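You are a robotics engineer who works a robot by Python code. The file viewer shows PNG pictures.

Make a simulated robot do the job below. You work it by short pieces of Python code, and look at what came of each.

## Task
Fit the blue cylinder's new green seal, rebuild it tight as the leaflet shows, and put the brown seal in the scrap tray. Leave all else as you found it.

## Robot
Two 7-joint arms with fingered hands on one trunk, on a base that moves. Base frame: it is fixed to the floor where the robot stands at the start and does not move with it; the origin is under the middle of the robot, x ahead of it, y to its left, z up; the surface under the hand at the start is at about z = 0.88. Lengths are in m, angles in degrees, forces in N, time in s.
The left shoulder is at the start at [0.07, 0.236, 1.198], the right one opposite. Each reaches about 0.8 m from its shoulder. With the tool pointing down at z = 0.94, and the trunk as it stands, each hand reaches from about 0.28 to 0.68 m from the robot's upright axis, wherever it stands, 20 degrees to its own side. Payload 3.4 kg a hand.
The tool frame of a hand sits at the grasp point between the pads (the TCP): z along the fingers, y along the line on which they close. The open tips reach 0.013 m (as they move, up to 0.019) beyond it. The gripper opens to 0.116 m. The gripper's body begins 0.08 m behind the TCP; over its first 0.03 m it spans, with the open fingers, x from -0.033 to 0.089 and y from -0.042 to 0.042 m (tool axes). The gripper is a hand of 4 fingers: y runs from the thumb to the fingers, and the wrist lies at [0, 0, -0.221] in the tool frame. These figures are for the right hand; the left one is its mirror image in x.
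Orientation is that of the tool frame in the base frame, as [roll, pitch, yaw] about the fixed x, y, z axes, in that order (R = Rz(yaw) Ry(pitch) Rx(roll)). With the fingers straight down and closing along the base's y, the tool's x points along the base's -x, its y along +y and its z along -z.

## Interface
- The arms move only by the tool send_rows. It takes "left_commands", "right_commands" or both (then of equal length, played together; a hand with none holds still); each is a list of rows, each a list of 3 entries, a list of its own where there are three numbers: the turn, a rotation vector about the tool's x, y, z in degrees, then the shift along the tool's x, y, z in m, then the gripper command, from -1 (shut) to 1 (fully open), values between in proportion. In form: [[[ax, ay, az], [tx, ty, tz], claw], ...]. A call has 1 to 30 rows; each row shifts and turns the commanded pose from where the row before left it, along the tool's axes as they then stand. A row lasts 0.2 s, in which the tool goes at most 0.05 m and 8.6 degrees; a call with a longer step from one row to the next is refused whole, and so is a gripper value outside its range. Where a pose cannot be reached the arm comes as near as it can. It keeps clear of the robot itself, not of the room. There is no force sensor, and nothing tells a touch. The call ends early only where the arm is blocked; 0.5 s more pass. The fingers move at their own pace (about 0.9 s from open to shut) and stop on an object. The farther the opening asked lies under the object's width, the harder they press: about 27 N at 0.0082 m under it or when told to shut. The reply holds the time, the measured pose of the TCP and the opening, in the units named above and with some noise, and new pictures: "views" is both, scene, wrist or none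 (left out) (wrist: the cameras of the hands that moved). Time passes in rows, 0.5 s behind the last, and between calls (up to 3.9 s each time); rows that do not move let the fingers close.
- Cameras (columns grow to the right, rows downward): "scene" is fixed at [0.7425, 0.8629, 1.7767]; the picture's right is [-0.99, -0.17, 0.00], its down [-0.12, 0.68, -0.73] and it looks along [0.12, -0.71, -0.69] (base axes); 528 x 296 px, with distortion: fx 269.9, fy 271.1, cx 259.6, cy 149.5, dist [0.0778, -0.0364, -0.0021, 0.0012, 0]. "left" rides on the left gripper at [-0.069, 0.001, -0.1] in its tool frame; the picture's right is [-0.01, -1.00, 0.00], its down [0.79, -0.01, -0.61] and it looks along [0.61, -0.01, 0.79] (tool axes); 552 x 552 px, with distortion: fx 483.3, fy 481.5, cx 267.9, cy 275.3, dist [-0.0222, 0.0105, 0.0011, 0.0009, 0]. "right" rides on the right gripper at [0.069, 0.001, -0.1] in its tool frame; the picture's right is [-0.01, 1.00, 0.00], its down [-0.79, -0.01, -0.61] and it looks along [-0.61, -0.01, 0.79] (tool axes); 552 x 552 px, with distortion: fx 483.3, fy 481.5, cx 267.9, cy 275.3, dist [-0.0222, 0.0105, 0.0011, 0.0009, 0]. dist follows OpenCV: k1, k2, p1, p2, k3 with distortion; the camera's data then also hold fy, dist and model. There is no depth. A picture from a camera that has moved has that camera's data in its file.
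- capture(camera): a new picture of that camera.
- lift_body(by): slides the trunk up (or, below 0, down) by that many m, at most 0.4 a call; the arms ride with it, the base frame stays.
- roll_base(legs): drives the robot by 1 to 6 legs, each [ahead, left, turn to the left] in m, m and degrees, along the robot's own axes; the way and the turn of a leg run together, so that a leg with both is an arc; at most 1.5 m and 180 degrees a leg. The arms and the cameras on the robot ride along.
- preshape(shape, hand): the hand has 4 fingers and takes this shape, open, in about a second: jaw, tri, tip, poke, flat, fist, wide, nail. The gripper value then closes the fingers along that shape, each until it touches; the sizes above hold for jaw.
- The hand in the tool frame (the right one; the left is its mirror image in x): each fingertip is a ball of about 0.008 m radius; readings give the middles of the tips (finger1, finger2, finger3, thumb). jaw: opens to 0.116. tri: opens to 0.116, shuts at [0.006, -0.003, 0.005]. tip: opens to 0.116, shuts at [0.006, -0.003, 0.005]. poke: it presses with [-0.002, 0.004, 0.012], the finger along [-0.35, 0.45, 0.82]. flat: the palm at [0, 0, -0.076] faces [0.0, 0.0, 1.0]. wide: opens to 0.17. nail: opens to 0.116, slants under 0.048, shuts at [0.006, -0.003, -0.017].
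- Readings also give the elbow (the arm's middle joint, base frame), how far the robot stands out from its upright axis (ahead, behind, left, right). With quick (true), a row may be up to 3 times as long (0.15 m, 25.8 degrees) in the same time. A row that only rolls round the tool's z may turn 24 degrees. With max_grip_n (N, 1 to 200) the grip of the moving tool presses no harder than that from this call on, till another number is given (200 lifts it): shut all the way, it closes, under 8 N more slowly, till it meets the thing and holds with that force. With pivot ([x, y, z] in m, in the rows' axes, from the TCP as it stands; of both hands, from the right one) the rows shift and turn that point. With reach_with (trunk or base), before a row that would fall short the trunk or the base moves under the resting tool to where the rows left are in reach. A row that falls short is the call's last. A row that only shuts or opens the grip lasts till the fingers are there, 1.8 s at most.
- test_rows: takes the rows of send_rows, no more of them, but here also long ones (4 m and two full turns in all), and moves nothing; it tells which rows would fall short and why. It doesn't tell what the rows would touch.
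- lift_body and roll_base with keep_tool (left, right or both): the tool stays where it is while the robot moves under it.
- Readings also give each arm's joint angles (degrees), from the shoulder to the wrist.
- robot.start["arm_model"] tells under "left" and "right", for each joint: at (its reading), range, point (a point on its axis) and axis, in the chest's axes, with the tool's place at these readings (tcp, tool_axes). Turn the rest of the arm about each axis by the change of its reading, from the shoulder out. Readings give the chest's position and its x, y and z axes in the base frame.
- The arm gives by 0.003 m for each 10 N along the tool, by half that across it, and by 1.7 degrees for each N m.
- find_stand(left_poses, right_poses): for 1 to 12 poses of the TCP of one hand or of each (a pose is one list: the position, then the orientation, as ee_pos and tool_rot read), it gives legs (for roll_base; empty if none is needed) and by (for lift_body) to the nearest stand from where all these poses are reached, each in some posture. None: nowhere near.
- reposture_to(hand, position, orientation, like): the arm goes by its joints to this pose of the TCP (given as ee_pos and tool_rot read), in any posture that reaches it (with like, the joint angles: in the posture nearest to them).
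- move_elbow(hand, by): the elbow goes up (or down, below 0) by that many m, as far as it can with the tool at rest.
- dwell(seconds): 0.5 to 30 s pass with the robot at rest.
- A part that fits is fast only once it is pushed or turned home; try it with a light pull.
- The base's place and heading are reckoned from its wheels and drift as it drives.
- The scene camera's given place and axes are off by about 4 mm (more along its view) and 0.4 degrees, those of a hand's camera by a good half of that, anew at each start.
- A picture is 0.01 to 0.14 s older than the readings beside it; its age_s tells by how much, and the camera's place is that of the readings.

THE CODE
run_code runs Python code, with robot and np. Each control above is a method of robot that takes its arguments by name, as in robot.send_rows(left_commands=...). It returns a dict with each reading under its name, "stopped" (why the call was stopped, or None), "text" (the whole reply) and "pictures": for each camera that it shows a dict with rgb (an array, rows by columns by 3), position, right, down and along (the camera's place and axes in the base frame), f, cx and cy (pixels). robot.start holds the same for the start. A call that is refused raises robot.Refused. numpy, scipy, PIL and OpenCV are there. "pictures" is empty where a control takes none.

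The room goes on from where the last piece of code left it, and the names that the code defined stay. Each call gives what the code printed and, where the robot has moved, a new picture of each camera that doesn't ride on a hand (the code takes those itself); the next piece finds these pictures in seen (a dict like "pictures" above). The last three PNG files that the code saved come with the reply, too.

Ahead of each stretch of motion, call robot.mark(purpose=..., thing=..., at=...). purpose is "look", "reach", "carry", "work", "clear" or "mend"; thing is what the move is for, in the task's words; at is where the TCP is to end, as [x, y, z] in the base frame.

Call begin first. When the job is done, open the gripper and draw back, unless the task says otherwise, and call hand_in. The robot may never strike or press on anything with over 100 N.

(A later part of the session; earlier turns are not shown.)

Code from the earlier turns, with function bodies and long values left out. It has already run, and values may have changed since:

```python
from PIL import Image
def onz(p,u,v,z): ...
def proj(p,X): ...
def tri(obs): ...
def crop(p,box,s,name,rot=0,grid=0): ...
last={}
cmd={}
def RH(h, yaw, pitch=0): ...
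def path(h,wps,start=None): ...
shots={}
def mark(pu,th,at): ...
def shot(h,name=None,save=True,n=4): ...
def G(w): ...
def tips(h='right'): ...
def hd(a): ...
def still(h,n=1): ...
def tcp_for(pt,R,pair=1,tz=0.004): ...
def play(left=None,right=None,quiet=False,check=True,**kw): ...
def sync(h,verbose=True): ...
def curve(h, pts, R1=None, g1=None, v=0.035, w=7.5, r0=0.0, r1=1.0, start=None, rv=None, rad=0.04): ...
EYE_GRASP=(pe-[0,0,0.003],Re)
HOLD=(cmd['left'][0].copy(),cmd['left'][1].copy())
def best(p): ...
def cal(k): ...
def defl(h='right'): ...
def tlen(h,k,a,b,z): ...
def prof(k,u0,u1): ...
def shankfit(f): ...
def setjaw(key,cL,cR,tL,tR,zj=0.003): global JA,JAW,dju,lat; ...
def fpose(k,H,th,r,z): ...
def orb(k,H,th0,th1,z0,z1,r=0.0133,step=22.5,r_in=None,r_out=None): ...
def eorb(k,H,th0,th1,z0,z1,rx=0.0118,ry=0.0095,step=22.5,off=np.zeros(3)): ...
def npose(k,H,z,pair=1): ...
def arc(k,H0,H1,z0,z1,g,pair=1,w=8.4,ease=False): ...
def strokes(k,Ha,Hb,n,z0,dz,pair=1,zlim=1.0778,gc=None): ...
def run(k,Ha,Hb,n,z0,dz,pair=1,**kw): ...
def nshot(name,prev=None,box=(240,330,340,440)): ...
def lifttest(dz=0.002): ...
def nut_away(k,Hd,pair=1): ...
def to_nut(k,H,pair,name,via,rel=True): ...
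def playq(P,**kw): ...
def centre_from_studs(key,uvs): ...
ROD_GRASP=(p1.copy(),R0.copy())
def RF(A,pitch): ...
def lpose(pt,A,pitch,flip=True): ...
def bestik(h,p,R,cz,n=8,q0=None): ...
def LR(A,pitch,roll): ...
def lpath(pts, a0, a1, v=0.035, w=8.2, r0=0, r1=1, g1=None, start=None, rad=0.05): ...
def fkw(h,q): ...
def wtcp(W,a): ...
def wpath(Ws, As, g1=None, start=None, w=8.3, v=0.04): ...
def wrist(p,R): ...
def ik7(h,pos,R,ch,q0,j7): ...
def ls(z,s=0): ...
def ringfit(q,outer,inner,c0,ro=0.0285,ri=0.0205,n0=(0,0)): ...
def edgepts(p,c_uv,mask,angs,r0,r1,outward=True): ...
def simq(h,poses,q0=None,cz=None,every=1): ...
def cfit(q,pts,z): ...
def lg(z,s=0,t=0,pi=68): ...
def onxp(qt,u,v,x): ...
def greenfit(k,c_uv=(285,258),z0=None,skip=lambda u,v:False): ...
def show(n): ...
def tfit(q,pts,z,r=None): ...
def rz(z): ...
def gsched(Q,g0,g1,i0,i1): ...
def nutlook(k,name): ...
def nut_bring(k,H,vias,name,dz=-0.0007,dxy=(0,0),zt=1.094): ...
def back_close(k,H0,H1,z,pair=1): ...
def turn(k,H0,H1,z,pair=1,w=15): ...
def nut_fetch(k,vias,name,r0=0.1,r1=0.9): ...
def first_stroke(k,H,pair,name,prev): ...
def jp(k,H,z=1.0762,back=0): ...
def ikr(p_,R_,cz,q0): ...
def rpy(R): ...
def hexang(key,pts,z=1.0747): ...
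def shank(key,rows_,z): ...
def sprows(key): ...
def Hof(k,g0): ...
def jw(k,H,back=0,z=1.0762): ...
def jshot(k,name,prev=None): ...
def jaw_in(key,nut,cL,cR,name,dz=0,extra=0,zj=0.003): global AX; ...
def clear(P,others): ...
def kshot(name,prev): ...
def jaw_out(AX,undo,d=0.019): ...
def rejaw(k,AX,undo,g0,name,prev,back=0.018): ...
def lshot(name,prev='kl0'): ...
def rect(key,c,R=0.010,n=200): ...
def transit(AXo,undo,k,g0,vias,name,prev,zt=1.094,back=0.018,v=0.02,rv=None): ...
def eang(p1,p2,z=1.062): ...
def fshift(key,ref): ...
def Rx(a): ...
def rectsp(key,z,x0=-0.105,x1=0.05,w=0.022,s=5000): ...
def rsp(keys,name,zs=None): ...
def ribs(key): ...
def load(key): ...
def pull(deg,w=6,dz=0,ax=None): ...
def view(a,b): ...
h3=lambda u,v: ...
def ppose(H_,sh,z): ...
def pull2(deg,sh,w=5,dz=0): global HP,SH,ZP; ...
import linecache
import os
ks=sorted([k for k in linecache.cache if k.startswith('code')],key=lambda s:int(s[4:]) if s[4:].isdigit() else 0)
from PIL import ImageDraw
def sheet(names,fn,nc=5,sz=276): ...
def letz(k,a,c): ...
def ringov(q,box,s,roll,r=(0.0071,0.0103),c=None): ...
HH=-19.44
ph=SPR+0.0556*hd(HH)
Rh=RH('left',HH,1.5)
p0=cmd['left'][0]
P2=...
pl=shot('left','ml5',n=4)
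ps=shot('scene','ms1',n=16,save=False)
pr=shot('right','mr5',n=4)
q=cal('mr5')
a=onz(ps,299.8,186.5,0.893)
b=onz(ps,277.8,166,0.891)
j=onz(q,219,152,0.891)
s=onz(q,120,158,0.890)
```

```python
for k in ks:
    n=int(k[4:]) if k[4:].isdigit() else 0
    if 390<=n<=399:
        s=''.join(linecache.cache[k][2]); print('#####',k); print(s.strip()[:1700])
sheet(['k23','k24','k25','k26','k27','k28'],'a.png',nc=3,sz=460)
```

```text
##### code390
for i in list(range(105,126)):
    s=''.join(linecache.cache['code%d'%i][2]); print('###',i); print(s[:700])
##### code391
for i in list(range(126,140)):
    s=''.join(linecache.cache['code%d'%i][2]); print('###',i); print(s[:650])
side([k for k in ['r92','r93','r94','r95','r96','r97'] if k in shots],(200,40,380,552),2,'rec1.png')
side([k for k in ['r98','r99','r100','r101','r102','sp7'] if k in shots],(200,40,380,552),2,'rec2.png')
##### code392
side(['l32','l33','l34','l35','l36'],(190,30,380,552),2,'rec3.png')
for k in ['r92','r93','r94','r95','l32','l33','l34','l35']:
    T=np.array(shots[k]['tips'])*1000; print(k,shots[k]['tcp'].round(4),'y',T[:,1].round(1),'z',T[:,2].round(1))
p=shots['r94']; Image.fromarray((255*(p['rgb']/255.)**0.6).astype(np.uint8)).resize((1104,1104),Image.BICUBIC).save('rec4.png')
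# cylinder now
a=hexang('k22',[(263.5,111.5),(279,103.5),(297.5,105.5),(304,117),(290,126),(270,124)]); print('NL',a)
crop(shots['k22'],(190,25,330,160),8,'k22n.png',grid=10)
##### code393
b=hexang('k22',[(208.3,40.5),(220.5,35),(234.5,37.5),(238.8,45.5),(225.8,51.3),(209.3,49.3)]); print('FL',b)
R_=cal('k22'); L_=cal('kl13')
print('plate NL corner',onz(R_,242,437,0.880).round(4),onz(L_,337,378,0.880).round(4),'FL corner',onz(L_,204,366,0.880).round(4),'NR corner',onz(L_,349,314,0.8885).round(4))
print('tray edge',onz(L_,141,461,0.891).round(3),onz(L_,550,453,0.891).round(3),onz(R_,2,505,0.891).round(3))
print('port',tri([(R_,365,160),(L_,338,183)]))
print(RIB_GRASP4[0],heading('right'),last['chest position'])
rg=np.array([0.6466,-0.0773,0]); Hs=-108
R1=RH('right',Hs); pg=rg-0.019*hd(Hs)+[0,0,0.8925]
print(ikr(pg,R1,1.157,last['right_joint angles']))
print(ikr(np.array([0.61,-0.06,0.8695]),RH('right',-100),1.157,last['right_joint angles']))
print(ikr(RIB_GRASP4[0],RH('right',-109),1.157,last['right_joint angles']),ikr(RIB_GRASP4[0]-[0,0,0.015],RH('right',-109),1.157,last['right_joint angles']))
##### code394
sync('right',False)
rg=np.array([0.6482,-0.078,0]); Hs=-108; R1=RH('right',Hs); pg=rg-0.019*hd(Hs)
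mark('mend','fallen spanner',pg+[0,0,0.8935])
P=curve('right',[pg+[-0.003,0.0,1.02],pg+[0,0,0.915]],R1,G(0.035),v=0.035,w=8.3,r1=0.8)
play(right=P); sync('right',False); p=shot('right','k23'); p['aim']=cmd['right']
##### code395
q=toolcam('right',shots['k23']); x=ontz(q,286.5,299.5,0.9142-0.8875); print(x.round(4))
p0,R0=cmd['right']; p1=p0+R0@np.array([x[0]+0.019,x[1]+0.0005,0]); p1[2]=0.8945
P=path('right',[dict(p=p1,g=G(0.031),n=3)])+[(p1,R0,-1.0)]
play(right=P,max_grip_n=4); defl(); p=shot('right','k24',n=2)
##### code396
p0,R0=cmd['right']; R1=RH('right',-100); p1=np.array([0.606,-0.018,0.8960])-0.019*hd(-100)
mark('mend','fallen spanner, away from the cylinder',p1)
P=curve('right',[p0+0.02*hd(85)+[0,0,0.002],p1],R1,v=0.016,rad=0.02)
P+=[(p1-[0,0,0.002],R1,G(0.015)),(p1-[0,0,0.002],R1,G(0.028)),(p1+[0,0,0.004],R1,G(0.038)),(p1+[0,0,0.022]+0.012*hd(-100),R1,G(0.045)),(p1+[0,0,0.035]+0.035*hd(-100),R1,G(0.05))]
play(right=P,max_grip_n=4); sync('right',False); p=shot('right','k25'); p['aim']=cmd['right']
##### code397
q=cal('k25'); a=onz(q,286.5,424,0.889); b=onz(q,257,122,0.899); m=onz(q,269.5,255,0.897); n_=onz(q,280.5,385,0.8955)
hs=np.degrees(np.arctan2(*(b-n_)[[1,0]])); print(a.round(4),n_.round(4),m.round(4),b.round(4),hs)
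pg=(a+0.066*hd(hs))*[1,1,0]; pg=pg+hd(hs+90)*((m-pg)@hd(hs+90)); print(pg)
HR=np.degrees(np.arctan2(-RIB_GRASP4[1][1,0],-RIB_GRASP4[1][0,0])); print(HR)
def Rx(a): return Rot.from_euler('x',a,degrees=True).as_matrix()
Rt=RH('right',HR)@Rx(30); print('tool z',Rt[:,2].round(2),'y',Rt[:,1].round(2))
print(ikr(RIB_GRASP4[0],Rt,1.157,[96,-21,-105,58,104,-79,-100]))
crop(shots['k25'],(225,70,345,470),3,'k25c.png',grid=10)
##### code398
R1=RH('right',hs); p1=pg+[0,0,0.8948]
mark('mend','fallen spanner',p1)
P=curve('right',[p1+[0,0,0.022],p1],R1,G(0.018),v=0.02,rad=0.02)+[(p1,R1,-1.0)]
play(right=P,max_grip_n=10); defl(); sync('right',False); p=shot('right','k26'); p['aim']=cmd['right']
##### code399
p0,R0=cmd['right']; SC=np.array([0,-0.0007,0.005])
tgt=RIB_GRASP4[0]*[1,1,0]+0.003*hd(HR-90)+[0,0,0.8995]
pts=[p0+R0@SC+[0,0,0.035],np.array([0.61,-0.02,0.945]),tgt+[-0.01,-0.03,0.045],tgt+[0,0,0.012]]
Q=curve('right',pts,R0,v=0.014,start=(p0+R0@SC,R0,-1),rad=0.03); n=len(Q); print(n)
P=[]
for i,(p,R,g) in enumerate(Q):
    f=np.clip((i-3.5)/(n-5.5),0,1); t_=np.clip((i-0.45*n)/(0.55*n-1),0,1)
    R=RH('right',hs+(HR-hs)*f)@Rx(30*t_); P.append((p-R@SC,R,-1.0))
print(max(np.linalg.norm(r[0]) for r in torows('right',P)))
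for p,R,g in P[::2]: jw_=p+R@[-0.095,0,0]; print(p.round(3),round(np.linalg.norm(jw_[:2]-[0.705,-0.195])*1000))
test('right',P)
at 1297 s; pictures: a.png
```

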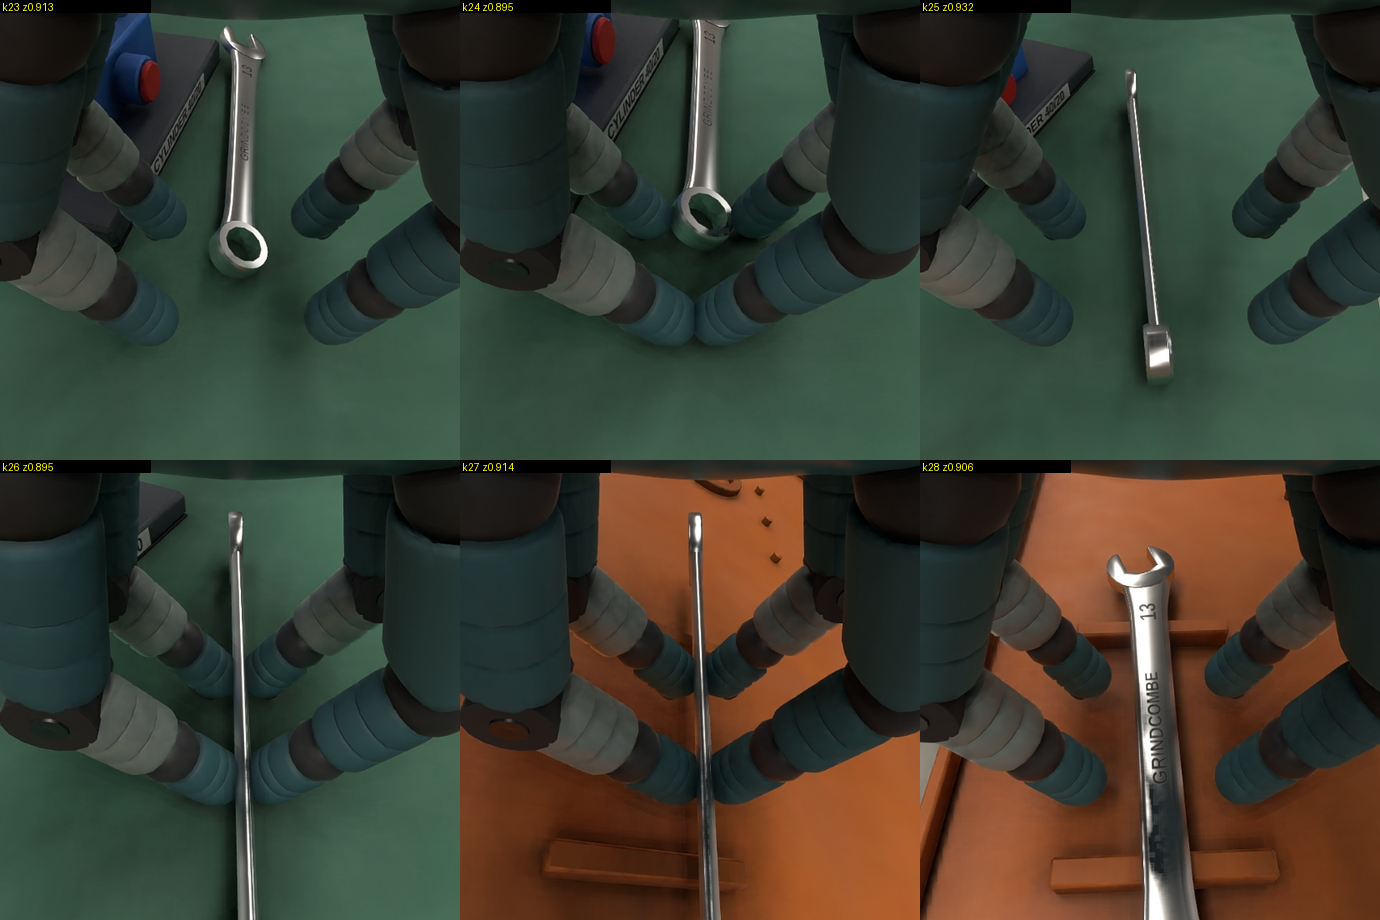

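```python
def sheet2(names,fn,box=(170,40,400,552),nc=10,s=0.62):
    w,h=int((box[2]-box[0])*s),int((box[3]-box[1])*s); nr=int(np.ceil(len(names)/nc)); W=Image.new('RGB',(nc*w,nr*h))
    for i,k in enumerate(names):
        im=Image.fromarray(shots[k]['rgb']).crop(box).resize((w,h),Image.LANCZOS); d=ImageDraw.Draw(im); d.rectangle([0,0,w,12],fill='black'); d.text((2,1),k+' %.4f'%shots[k]['tcp'][2],fill='yellow'); W.paste(im,((i%nc)*w,(i//nc)*h))
    W.save(fn)
sheet2(['r%d'%i for i in list(range(48,56))+list(range(62,73))+list(range(88,107))]+['k45','k46'],'a.png')
sheet(['k45','k46','k47','k48','k49','k50','k51','k52','k53','ribs_placed'],'b.png')
Image.fromarray(shots['l29']['rgb']).resize((1104,1104)).save('c.png')
```

```text
at 1297 s; pictures: a.png, b.png, c.png
```

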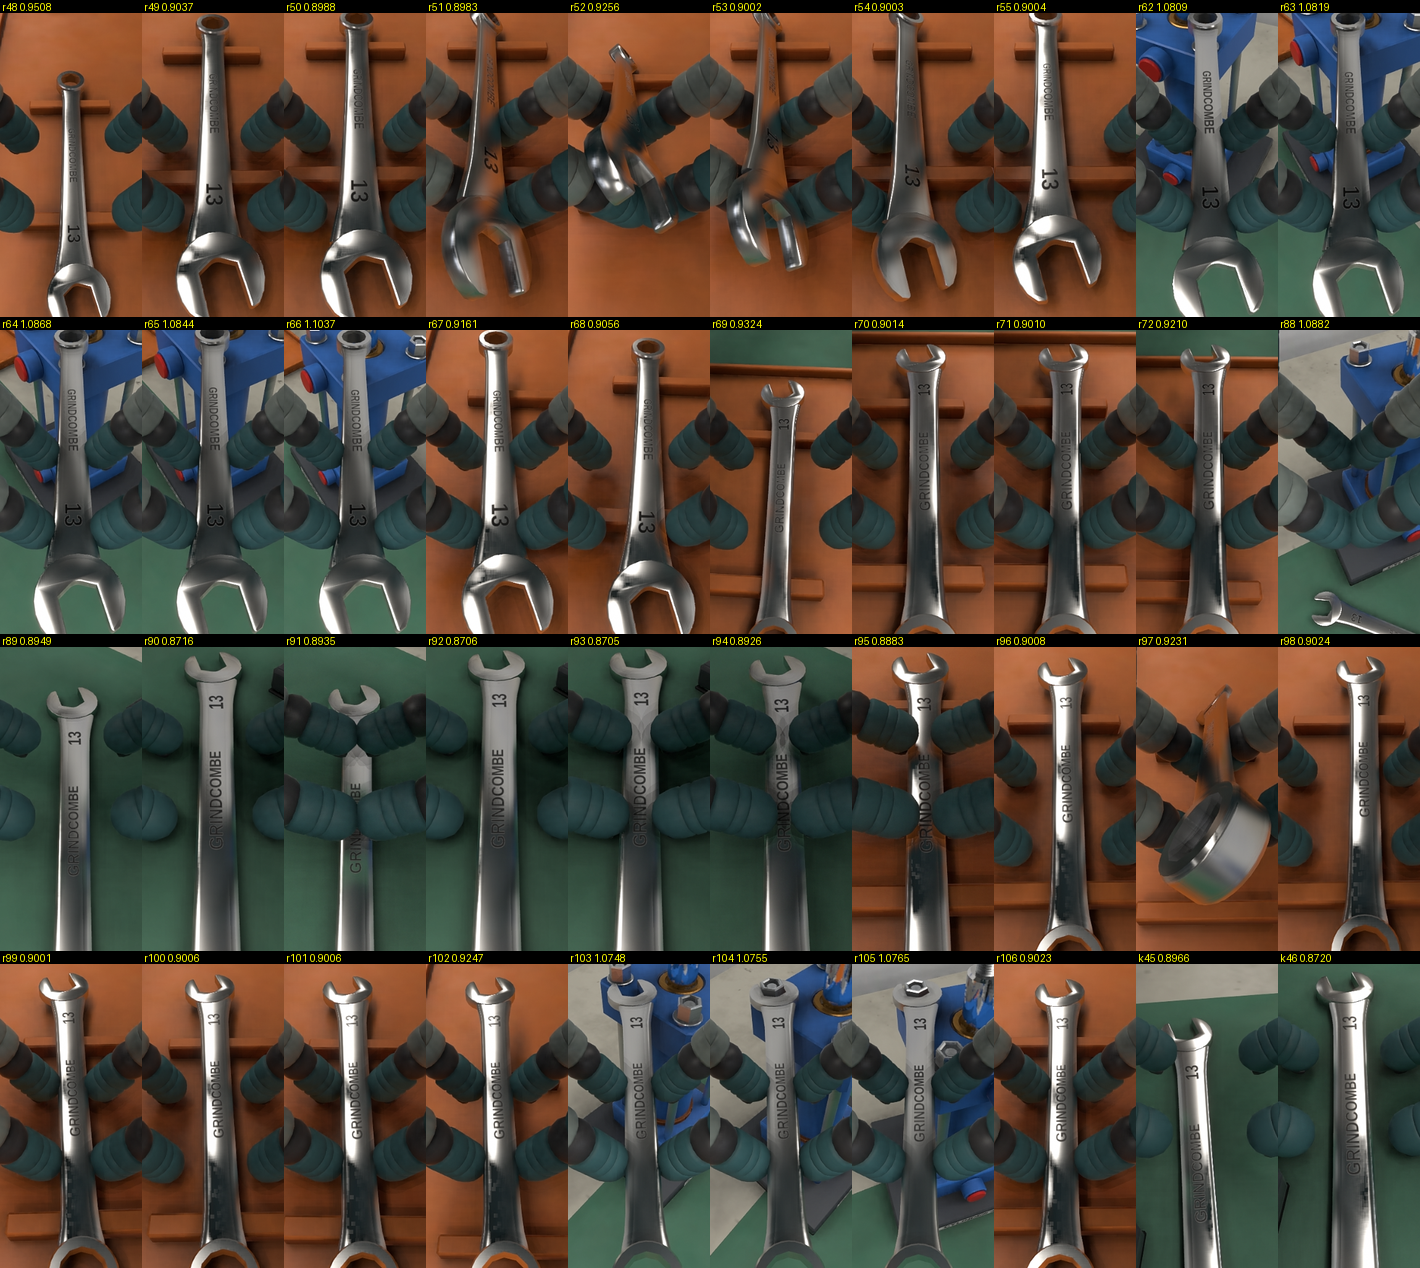

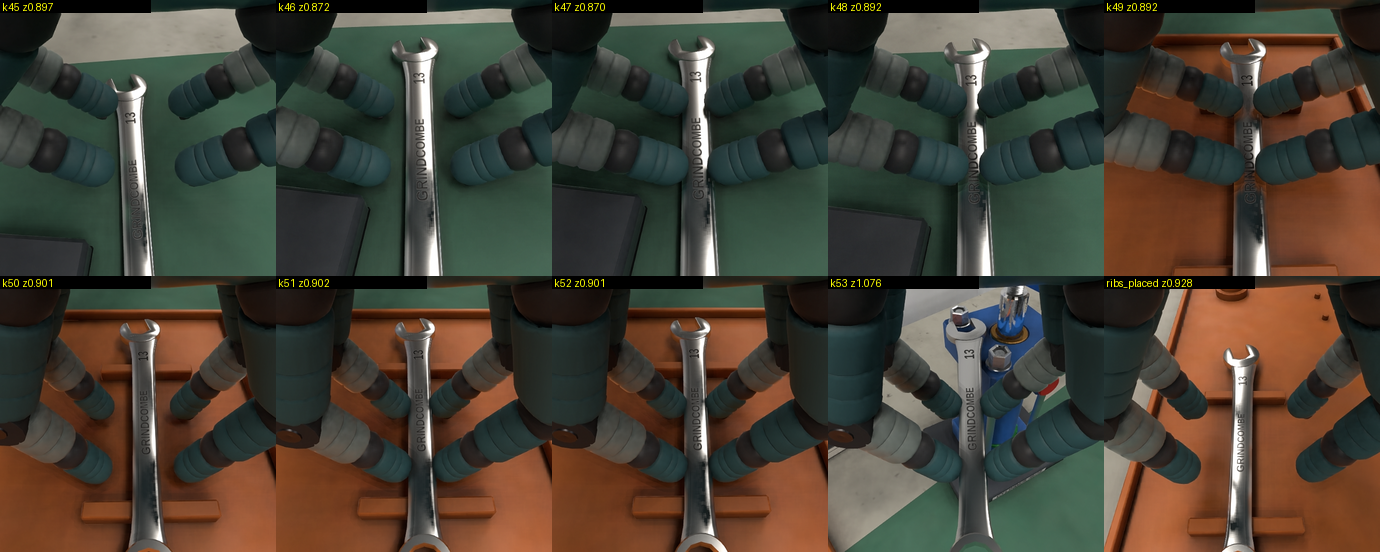

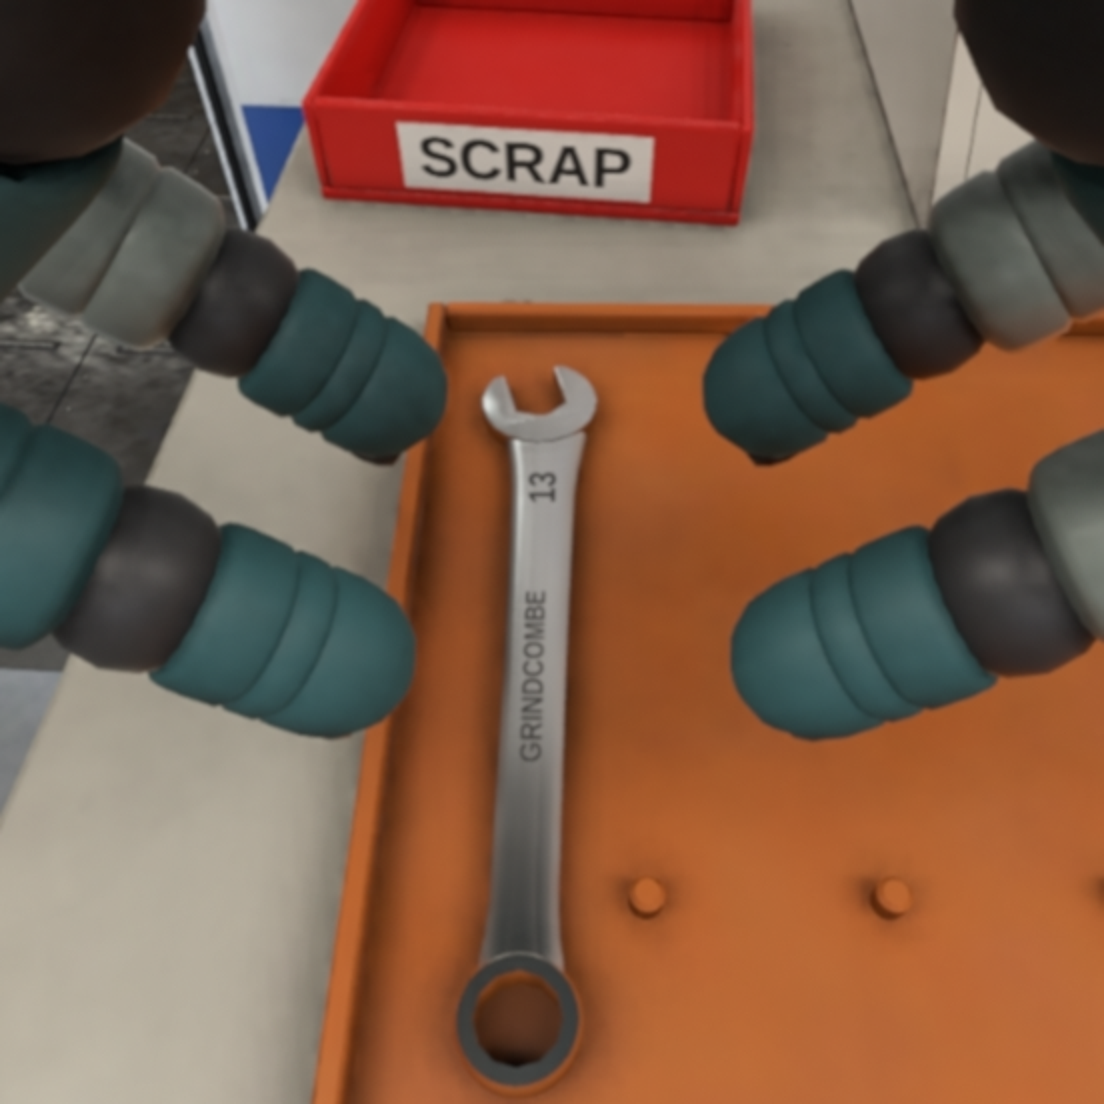

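```python
crop(shots['mr5'],(400,50,480,130),8,'a.png',grid=10); crop(shots['ml4'],(340,25,420,105),8,'b.png',grid=10); crop(shots['ml1'],(350,60,430,140),8,'c.png',grid=10)
W=np.hstack([np.array(Image.open(f)) for f in ('a.png','b.png','c.png')]); Image.fromarray(W).save('c.png'); os.remove('a.png'); os.remove('b.png')
print(HOLD[0],EYE_GRASP[0],ROD_GRASP[0])
for k in ['l7','r31','eye_placed']: print(k,shots[k]['tcp'])
print(last['trunk travel left (down, up)'],last['right_joint angles'],last['left_joint angles'])
```

```text
[ 0.70586283 -0.20445393  1.10975833] [ 0.48890606 -0.48075732  0.9307    ] [ 0.685306   -0.20835317  1.0905    ]
l7 [ 0.7054 -0.2039  1.1101]
r31 [ 0.7046 -0.2224  1.2091]
eye_placed [ 0.49   -0.4806  0.9315]
[-0.794, 0.146] [88.7, 54.1, -80.4, 108.7, 91.7, -98.2, -94.3] [90.1, 58.9, -122.3, 59.8, -72.4, 60.9, 87.9]
at 1297 s; pictures: c.png
```

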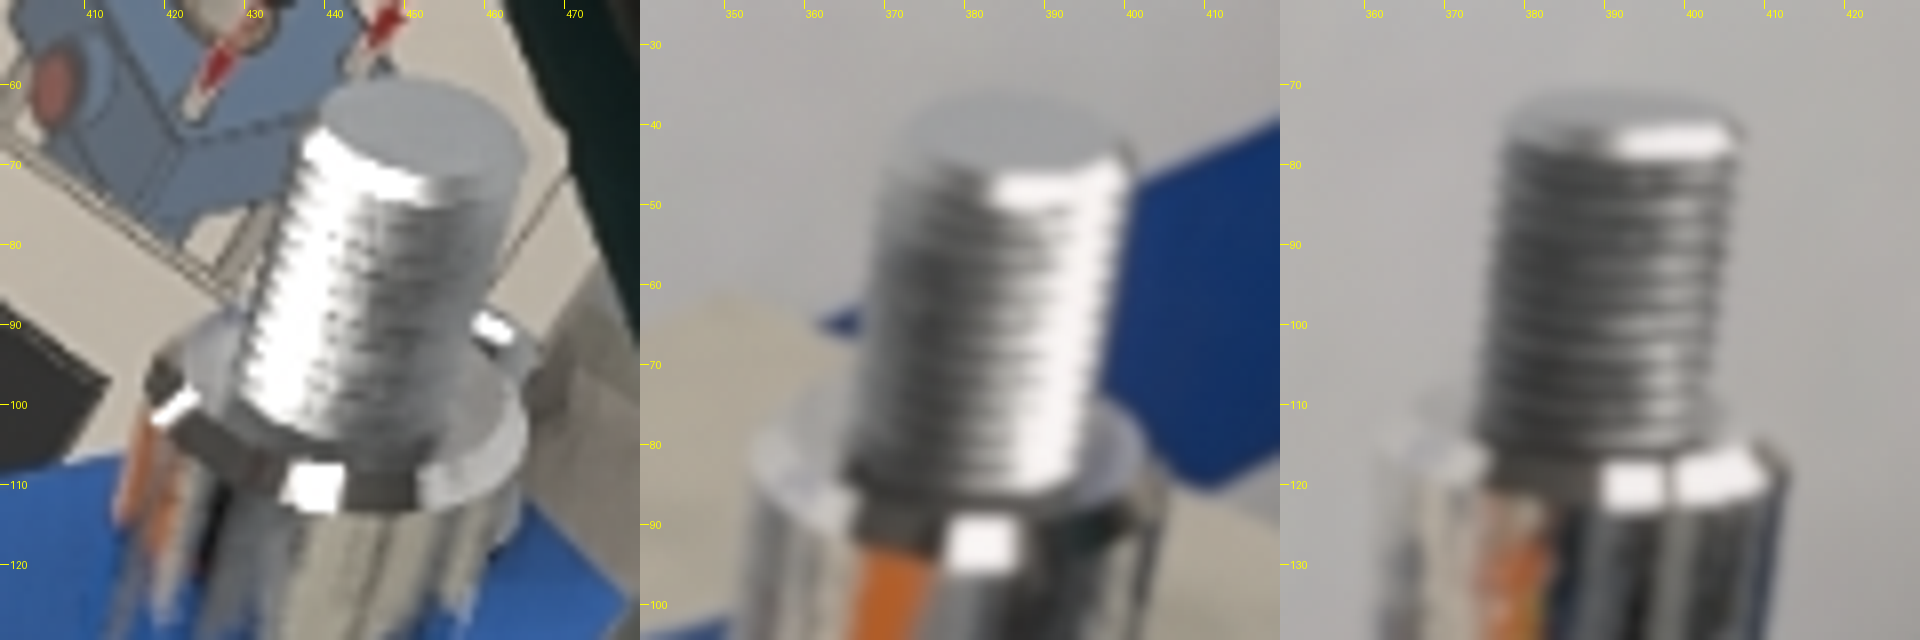

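```python
X,e=tri([(cal('mr5'),451.5,65.3),(cal('ml4'),385.7,41),(cal('ml1'),392.3,73.3)]); print(X,e)
print('gland',onz(cal('mr5'),427,158,1.0635))
C=np.array([0.7055,-0.1950,0]); LY=-76
RLh=RH('left',LY,90); pLg=C+[0,0,1.110]+0.0015*hd(LY)
print('old offset along',(HOLD[0]-[0.7046,-0.203,0])@hd(-72.2),'side',(HOLD[0]-[0.7046,-0.203,0])@hd(17.8))
eye=EYE_GRASP[0]+EYE_GRASP[1]@[0.019,0,0]; print('eye',eye)
for cz in (1.287,1.24,1.2):
    print('--- chest',cz)
    PL=curve('left',[[0.85,0.38,1.02],[0.70,0.08,1.12],pLg-0.08*hd(LY),pLg],RLh,r1=0.7); simq('left',PL,cz=cz,every=8)
    Rq=RH('right',38); q=simq('right',[(tcp_for(C+[0,0,1.105],Rq),Rq,0),(tcp_for(C+[0,0,1.2],Rq),Rq,0)],cz=cz)
    for He in (42,-138):
        Re_=RH('right',He); st=(tcp_for(C+[0,0,1.19],Rq),Rq,0)
        PR=curve('right',[eye*[1,1,0]+[0,0,1.1],tcp_for(eye,Re_,tz=0)],Re_,start=st); simq('right',PR,q0=q,cz=cz,every=100)
```

```text
[ 0.70543961 -0.19638672  1.11049452] [array([ 3.4, -5.6]), array([0.8, 4.1]), array([1.2, 2. ])]
gland [ 0.70401396 -0.19742514  1.0635    ]
old offset along 0.0017703698408784707 side 0.0007579172781838199
eye [ 0.50302581 -0.46804384  0.9307    ]
--- chest 1.287
0 [0.882 0.429 0.925] [91, 61, -122, 63, -73, 60, 89] elbow uw [0.377 0.688 1.276] e 0.0 0.0
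8 [0.785 0.249 1.064] [103, 94, -118, 121, -83, 31, 86] elbow uw [0.23  0.734 1.275] e 0.0 0.0
16 [0.695 0.005 1.116] [93, 55, -127, 120, -80, -34, 66] elbow uw [0.4   0.671 1.278] e 0.0 0.0
23 [ 0.706 -0.196  1.11 ] [71, 19, -98, 86, -59, -22, 44] elbow uw [0.476 0.522 1.196] e 0.0 0.0
0 [ 0.72  -0.183  1.109] [91, 22, -84, 64, 88, -97, -107] elbow uw [ 0.495 -0.087  1.296] e 0.0 0.0
1 [ 0.72  -0.183  1.204] [98, 18, -75, 56, 87, -108, -110] elbow uw [ 0.496 -0.066  1.332] e 0.0 0.0
0 [ 0.715 -0.191  1.191] [96, 21, -75, 60, 87, -107, -110] elbow uw [ 0.494 -0.08   1.324] e 0.0 0.0
17 [ 0.517 -0.455  0.931] [66, 67, -82, 76, 85, -74, -144] elbow uw [ 0.356 -0.252  1.238] e 0.0 0.0
0 [ 0.717 -0.188  1.192] [96, 20, -75, 59, 87, -107, -107] elbow uw [ 0.495 -0.076  1.325] e 0.0 0.0
25 [ 0.489 -0.481  0.931] [63, 71, -79, 75, 85, -74, 31] elbow uw [ 0.34  -0.261  1.24 ] e 0.0 0.0
--- chest 1.24
0 [0.882 0.429 0.925] [95, 65, -117, 68, -78, 68, 91] elbow uw [0.362 0.698 1.24 ] e 0.0 0.0
8 [0.785 0.249 1.064] [106, 96, -111, 123, -81, 39, 88] elbow uw [0.224 0.734 1.23 ] e 0.0 0.0
16 [0.695 0.005 1.116] [35, 58, -55, 125, -161, 4, 132] elbow uw [0.329 0.681 1.116] e 0.0 0.0
23 [ 0.706 -0.196  1.11 ] [48, 16, -63, 91, -161, 13, 120] elbow uw [0.434 0.51  1.07 ] e 0.0 0.0
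0 [ 0.72  -0.183  1.109] [95, 21, -81, 61, 89, -102, -108] elbow uw [ 0.495 -0.08   1.27 ] e 0.0 0.0
1 [ 0.72  -0.183  1.204] [104, 14, -76, 48, 89, -112, -113] elbow uw [ 0.493 -0.049  1.313] e 0.0 0.0
0 [ 0.715 -0.191  1.191] [102, 17, -76, 53, 89, -111, -112] elbow uw [ 0.492 -0.065  1.305] e 0.0 0.0
17 [ 0.517 -0.455  0.931] [74, 70, -84, 79, 86, -79, -143] elbow uw [ 0.35  -0.258  1.209] e 0.0 0.0
0 [ 0.717 -0.188  1.192] [102, 17, -76, 52, 89, -111, -110] elbow uw [ 0.493 -0.061  1.306] e 0.0 0.0
25 [ 0.489 -0.481  0.931] [73, 74, -84, 79, 87, -79, 32] elbow uw [ 0.333 -0.267  1.213] e 0.0 0.0
--- chest 1.2
0 [0.882 0.429 0.925] [98, 67, -112, 70, -81, 74, 92] elbow uw [0.353 0.702 1.208] e 0.0 0.0
8 [0.785 0.249 1.064] [108, 96, -106, 123, -79, 46, 90] elbow uw [0.223 0.734 1.192] e 0.0 0.0
16 [0.695 0.005 1.116] [44, 61, -58, 128, -158, 7, 136] elbow uw [0.339 0.688 1.1  ] e 0.0 0.0
23 [ 0.706 -0.196  1.11 ] [55, 17, -65, 94, -162, 17, 127] elbow uw [0.451 0.517 1.055] e 0.0 0.0
0 [ 0.72  -0.183  1.109] [98, 18, -78, 57, 88, -107, -110] elbow uw [ 0.496 -0.07   1.244] e 0.0 0.0
1 [ 0.72  -0.183  1.204] [111, 9, -83, 37, 95, -113, -118] elbow uw [ 0.484 -0.025  1.304] e 0.0 0.0
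0 [ 0.715 -0.191  1.191] [110, 14, -83, 44, 96, -112, -116] elbow uw [ 0.486 -0.046  1.297] e 0.0 0.0
17 [ 0.517 -0.455  0.931] [85, 71, -93, 81, 90, -83, -143] elbow uw [ 0.347 -0.261  1.19 ] e 0.0 0.0
0 [ 0.717 -0.188  1.192] [110, 13, -83, 43, 96, -112, -114] elbow uw [ 0.486 -0.042  1.298] e 0.0 0.0
25 [ 0.489 -0.481  0.931] [88, 75, -96, 81, 91, -82, 32] elbow uw [ 0.329 -0.269  1.194] e 0.0 0.0
at 1297 s; pictures: none, as the robot has not moved
```

```python
C=np.array([0.7050,-0.1960,0]); pLg=C+[0,0,1.110]+0.0018*hd(LY)
sync('right',False); sync('left',False)
Rq=RH('right',38); pq=tcp_for(C+[0,0,1.128],Rq)
PL=curve('left',[cmd['left'][0]+[-0.02,-0.03,0.09],[0.70,0.06,1.115],pLg-0.085*hd(LY)],RLh,g1=G(0.05),r0=0.05,r1=0.85,v=0.04,rad=0.07)
PR=curve('right',[[0.62,-0.205,1.15],pq+[-0.01,0,0.018],pq],Rq,g1=G(0.026),v=0.022,rad=0.03)
print(len(PL),len(PR))
PR=still('right',max(0,len(PL)-len(PR)))+PR
mark('reach','piston rod, to pull it up and hold it for the rod eye',pq-[0,0,0.023])
play(left=PL,right=PR); sync('left'); sync('right')
pl=shot('left','el0',n=4); pl['aim']=cmd['left']
pr=shot('right','er0',n=4); pr['aim']=cmd['right']
```

```text
19 10
left pos [ 0.6858 -0.116   1.1107] err mm [ 0.9 -0.7  0.7] deg [ 0.1 -0.   0. ] w 0.0497 q [30.1, 27.4, -54.4, 106.2, -148.1, 10.6, 98.4] t 1301.9
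right pos [ 0.72   -0.1841  1.1332] err mm [0.  0.2 1.2] deg [0. 0. 0.] w 0.0256 q [92.6, 22.1, -81.0, 64.2, 87.7, -100.0, -106.9] t 1301.9
sync left drift [-0.8 -0.4  0.1] [-0.06 -0.02 -0.01] meas-aim [ 1.7 -0.3  0.6]
sync right drift [-0.5  0.   0.3] [-0.03  0.02  0.  ] meas-aim [0.5 0.2 0.9]
at 1302 s; pictures: scene, el0.png, er0.png
```

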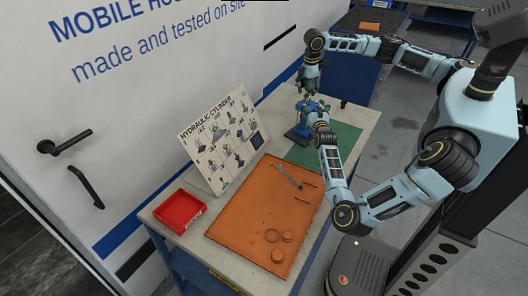

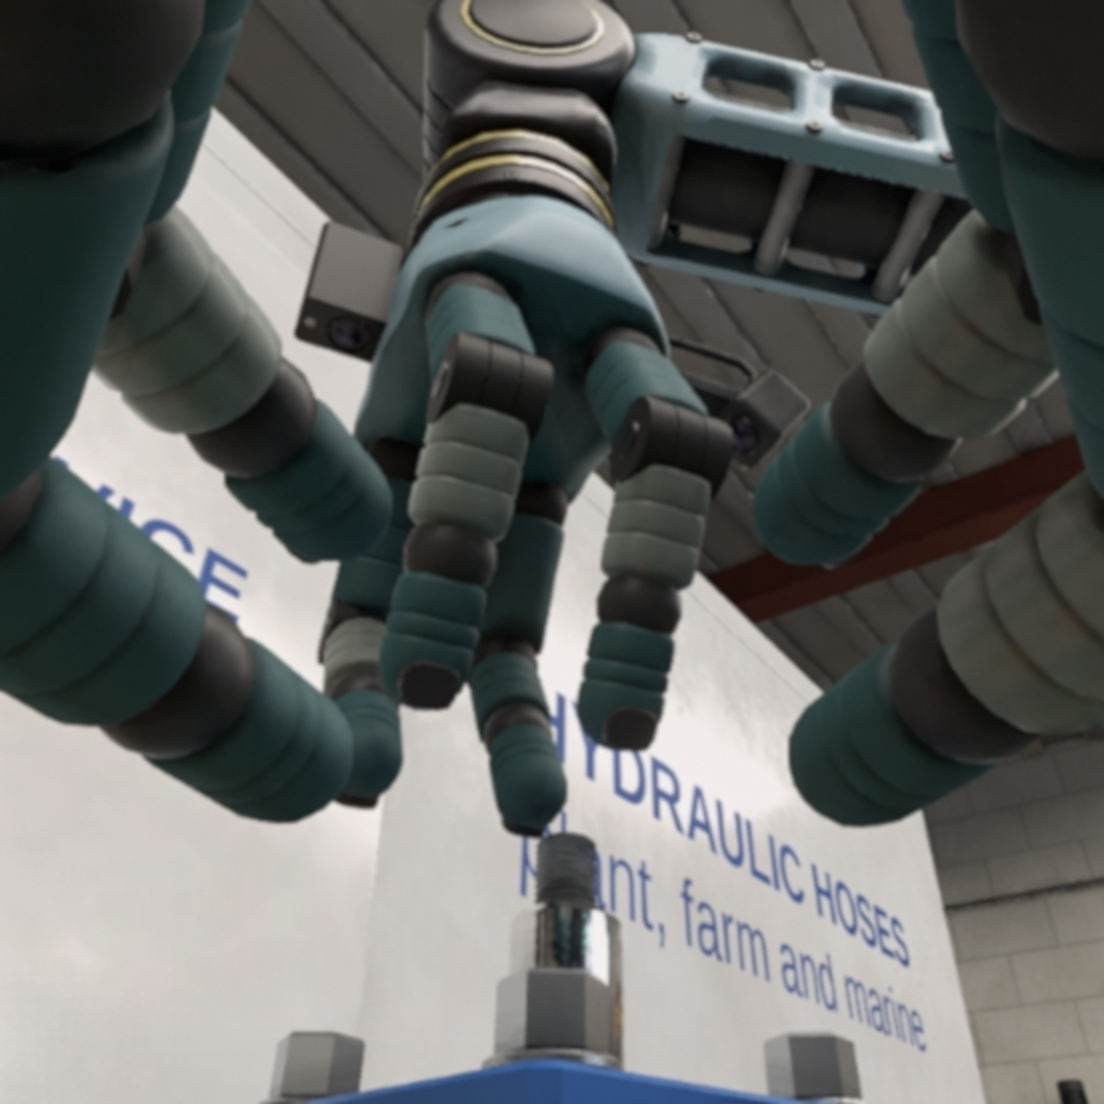

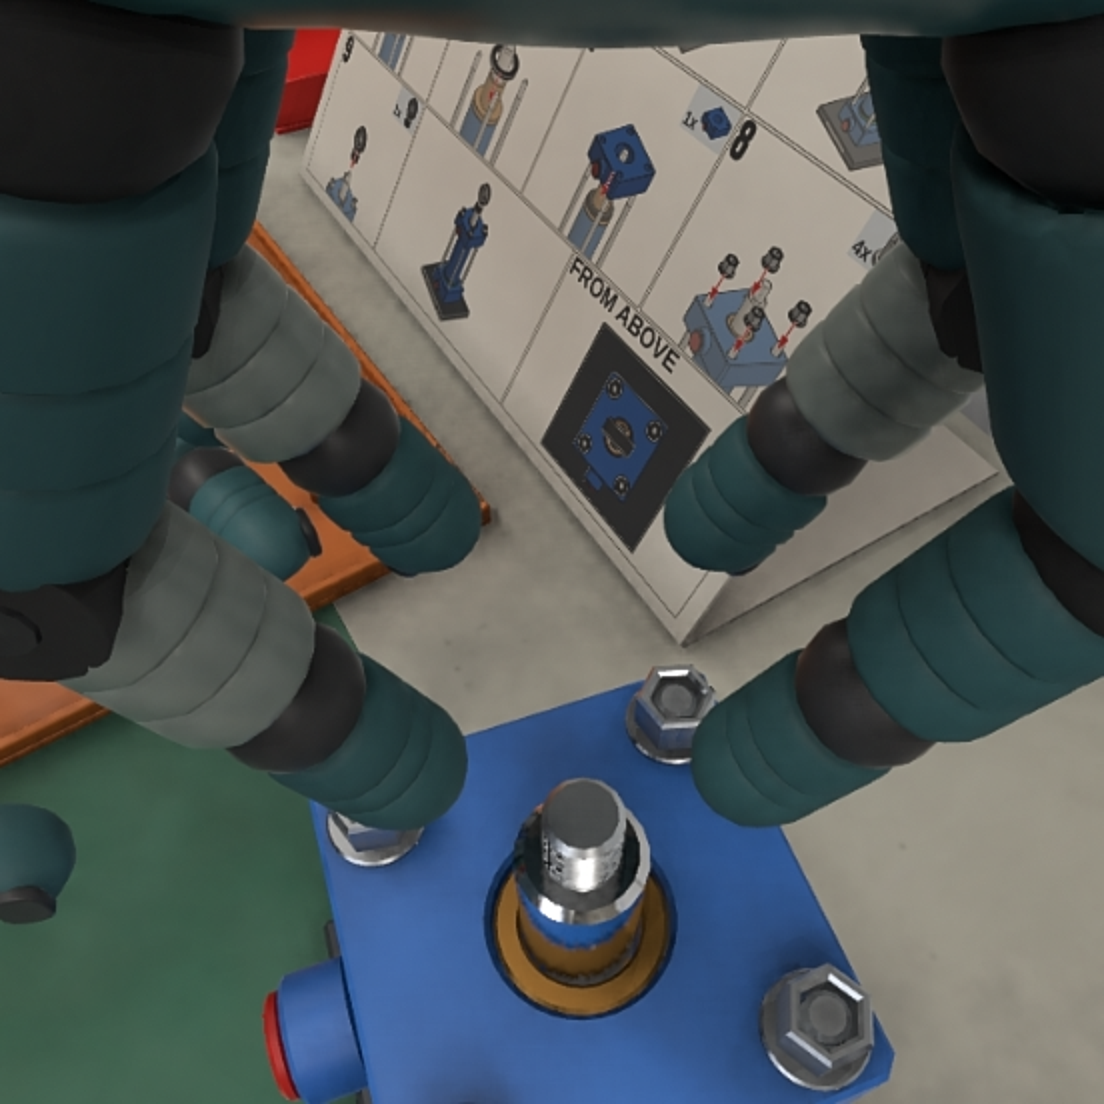

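```python
qr=cal('er0'); ql=cal('el0')
a=onz(qr,291,406.5,1.1100); g_=onz(qr,290.5,463,1.0625); print(a,g_)
X,e=tri([(qr,291,406.5),(ql,283.5,419)]); print(X,e)
t,R=best(shots['er0']); print('in right tool',R.T@(a-t),R.T@(g_-t))
t,R=best(shots['el0']); print('in left tool',R.T@(a-t), proj(ql,a), proj(ql,a*[1,1,0]+[0,0,1.094]))
for k,uv in (('FL',(338,346)),('FR',(413,508))): print(k,onz(qr,*uv,1.0747))
```

```text
[ 0.70591757 -0.19534648  1.11      ] [ 0.7051233  -0.19656476  1.0625    ]
[ 0.70541523 -0.19559321  1.11026036] [array([-0.4,  1.6]), array([-1. , -0.4])]
in right tool [ 0.01734788 -0.00061884  0.02261725] [ 0.01870251 -0.00106858  0.07011807]
in left tool [ 9.62590980e-06 -1.51449367e-03  8.23193526e-02] [[281.06963684 419.07996627]] [[280.5805322  461.14185554]]
FL [ 0.74643716 -0.18706384  1.0747    ]
FR [ 0.7141454  -0.23574551  1.0747    ]
at 1302 s; pictures: none, as the robot has not moved
```

```python
C=np.array([0.7055,-0.1957,0])
p0,R0=cmd['right']; p1=p0+R0@np.array([-0.0011,-0.0007,0.0241])
play(right=path('right',[dict(p=p1,g=G(0.021),n=3),dict(g=-1,n=1)]),max_grip_n=20); defl()
pl=shot('left','el1',n=3,save=False); pl['aim']=cmd['left']
pr=shot('right','er1',n=3,save=False); pr['aim']=cmd['right']
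crop(pl,(200,340,380,552),4,'a.png',grid=10); crop(pr,(200,300,380,512),4,'b.png',grid=10)
Image.fromarray(np.hstack([np.array(Image.open(f)) for f in ('a.png','b.png')])).save('a.png'); os.remove('b.png')
```

```text
right pos [ 0.7205 -0.1839  1.1082] err mm [-0.3  0.2  0.1] deg [ 0. -0. -0.] w 0.004 q [90.2, 22.4, -81.6, 64.9, 86.4, -97.8, -106.6] t 1304.1
  tool-frame err mm [ 0.1  0.4 -0.1] deg [-0. -0.  0.] tips y [10.5, 6.2, -5.3, -12.1] z [4.5, 3.9, 4.4, 5.2]
at 1304 s; pictures: scene, a.png
```

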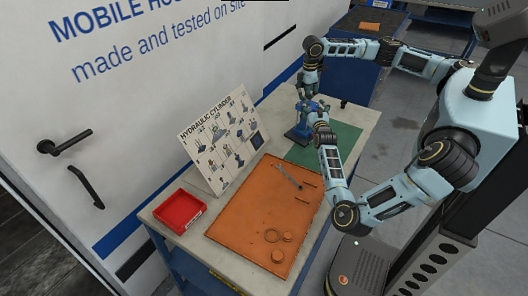

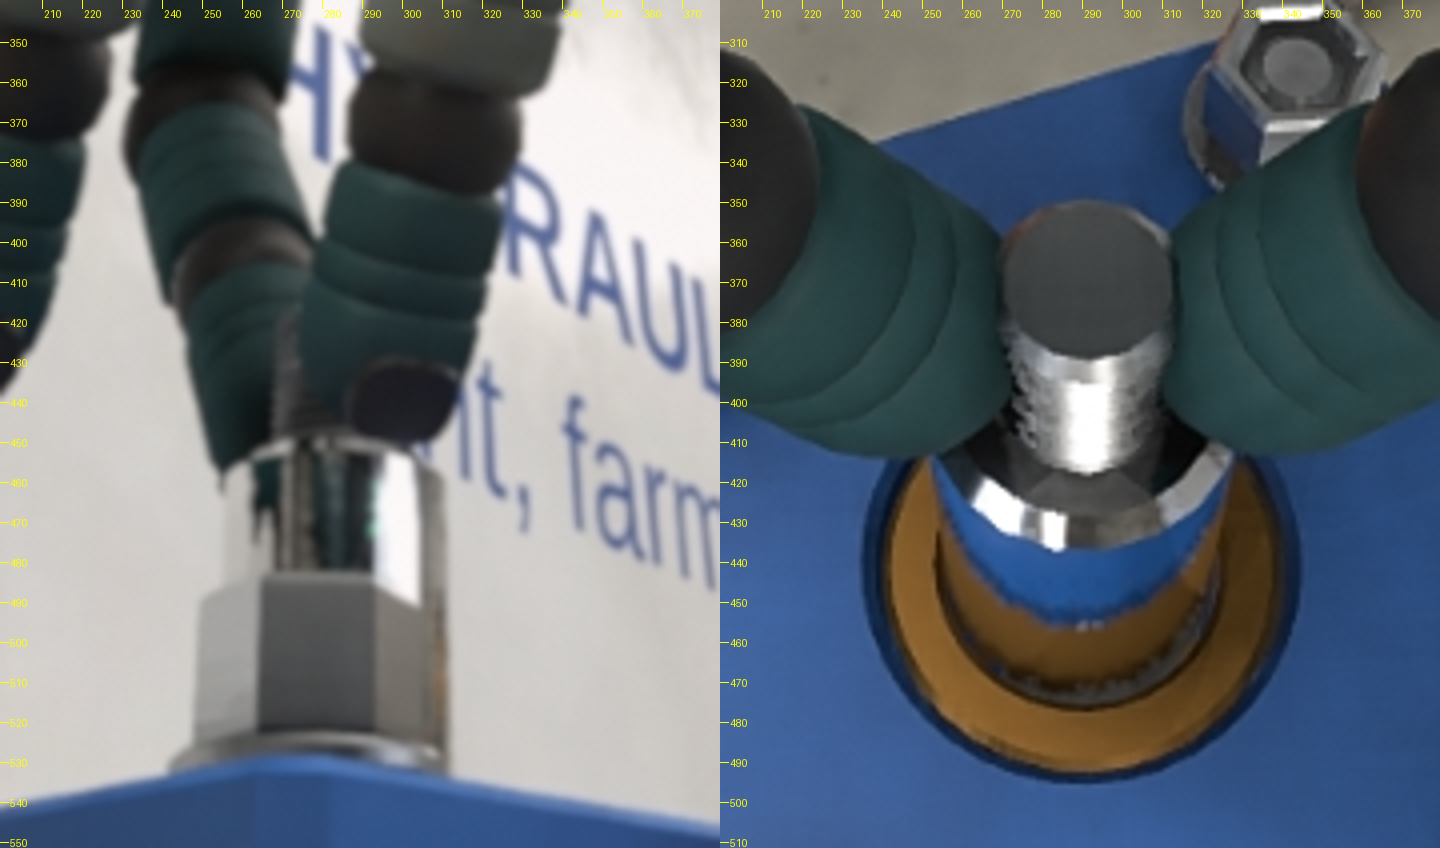

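```python
p0,R0=cmd['right']; l0,RL0=cmd['left']
pLg=l0+RL0@np.array([0,-0.0010,0.0823-0.0022]); pLg[2]=1.1098; print(pLg)
mark('work','pull the piston rod up and hold it',p0+[0,0,0.051])
PR=path('right',[dict(p=p0+[0,0,0.051],v=0.011)])
PL=still('left',3)+path('left',[dict(p=pLg,g=G(0.034),n=6)])
play(left=PL,right=PR); defl(); defl('left')
pl=shot('left','el2',n=3); pl['aim']=cmd['left']
pr=shot('right','er2',n=3); pr['aim']=cmd['right']
```

```text
[ 0.70443748 -0.19315613  1.1098    ]
left pos [ 0.7049 -0.1935  1.1093] err mm [ 0.5 -0.3 -0.5] deg [ 0.1 -0.  -0.1] w 0.0341 q [37.5, 12.6, -56.4, 88.2, -140.1, 9.6, 87.6] t 1306.5
right pos [ 0.7212 -0.1851  1.1593] err mm [ 0.4 -1.   0.2] deg [ 0.1 -0.1  0.1] w 0.0046 q [96.4, 21.0, -82.3, 61.7, 90.5, -101.4, -107.7] t 1306.5
  tool-frame err mm [ 0.2 -1.  -0.1] deg [-0.  -0.1 -0.1] tips y [10.5, 4.6, -5.3, -10.2] z [4.5, 3.4, 4.4, 4.2]
  tool-frame err mm [-0.5 -0.4  0.4] deg [-0.1 -0.1  0.1] tips y [24.7, 25.0, -24.8, -25.4] z [4.9, 3.3, 4.7, 4.5]
at 1307 s; pictures: scene, el2.png, er2.png
```

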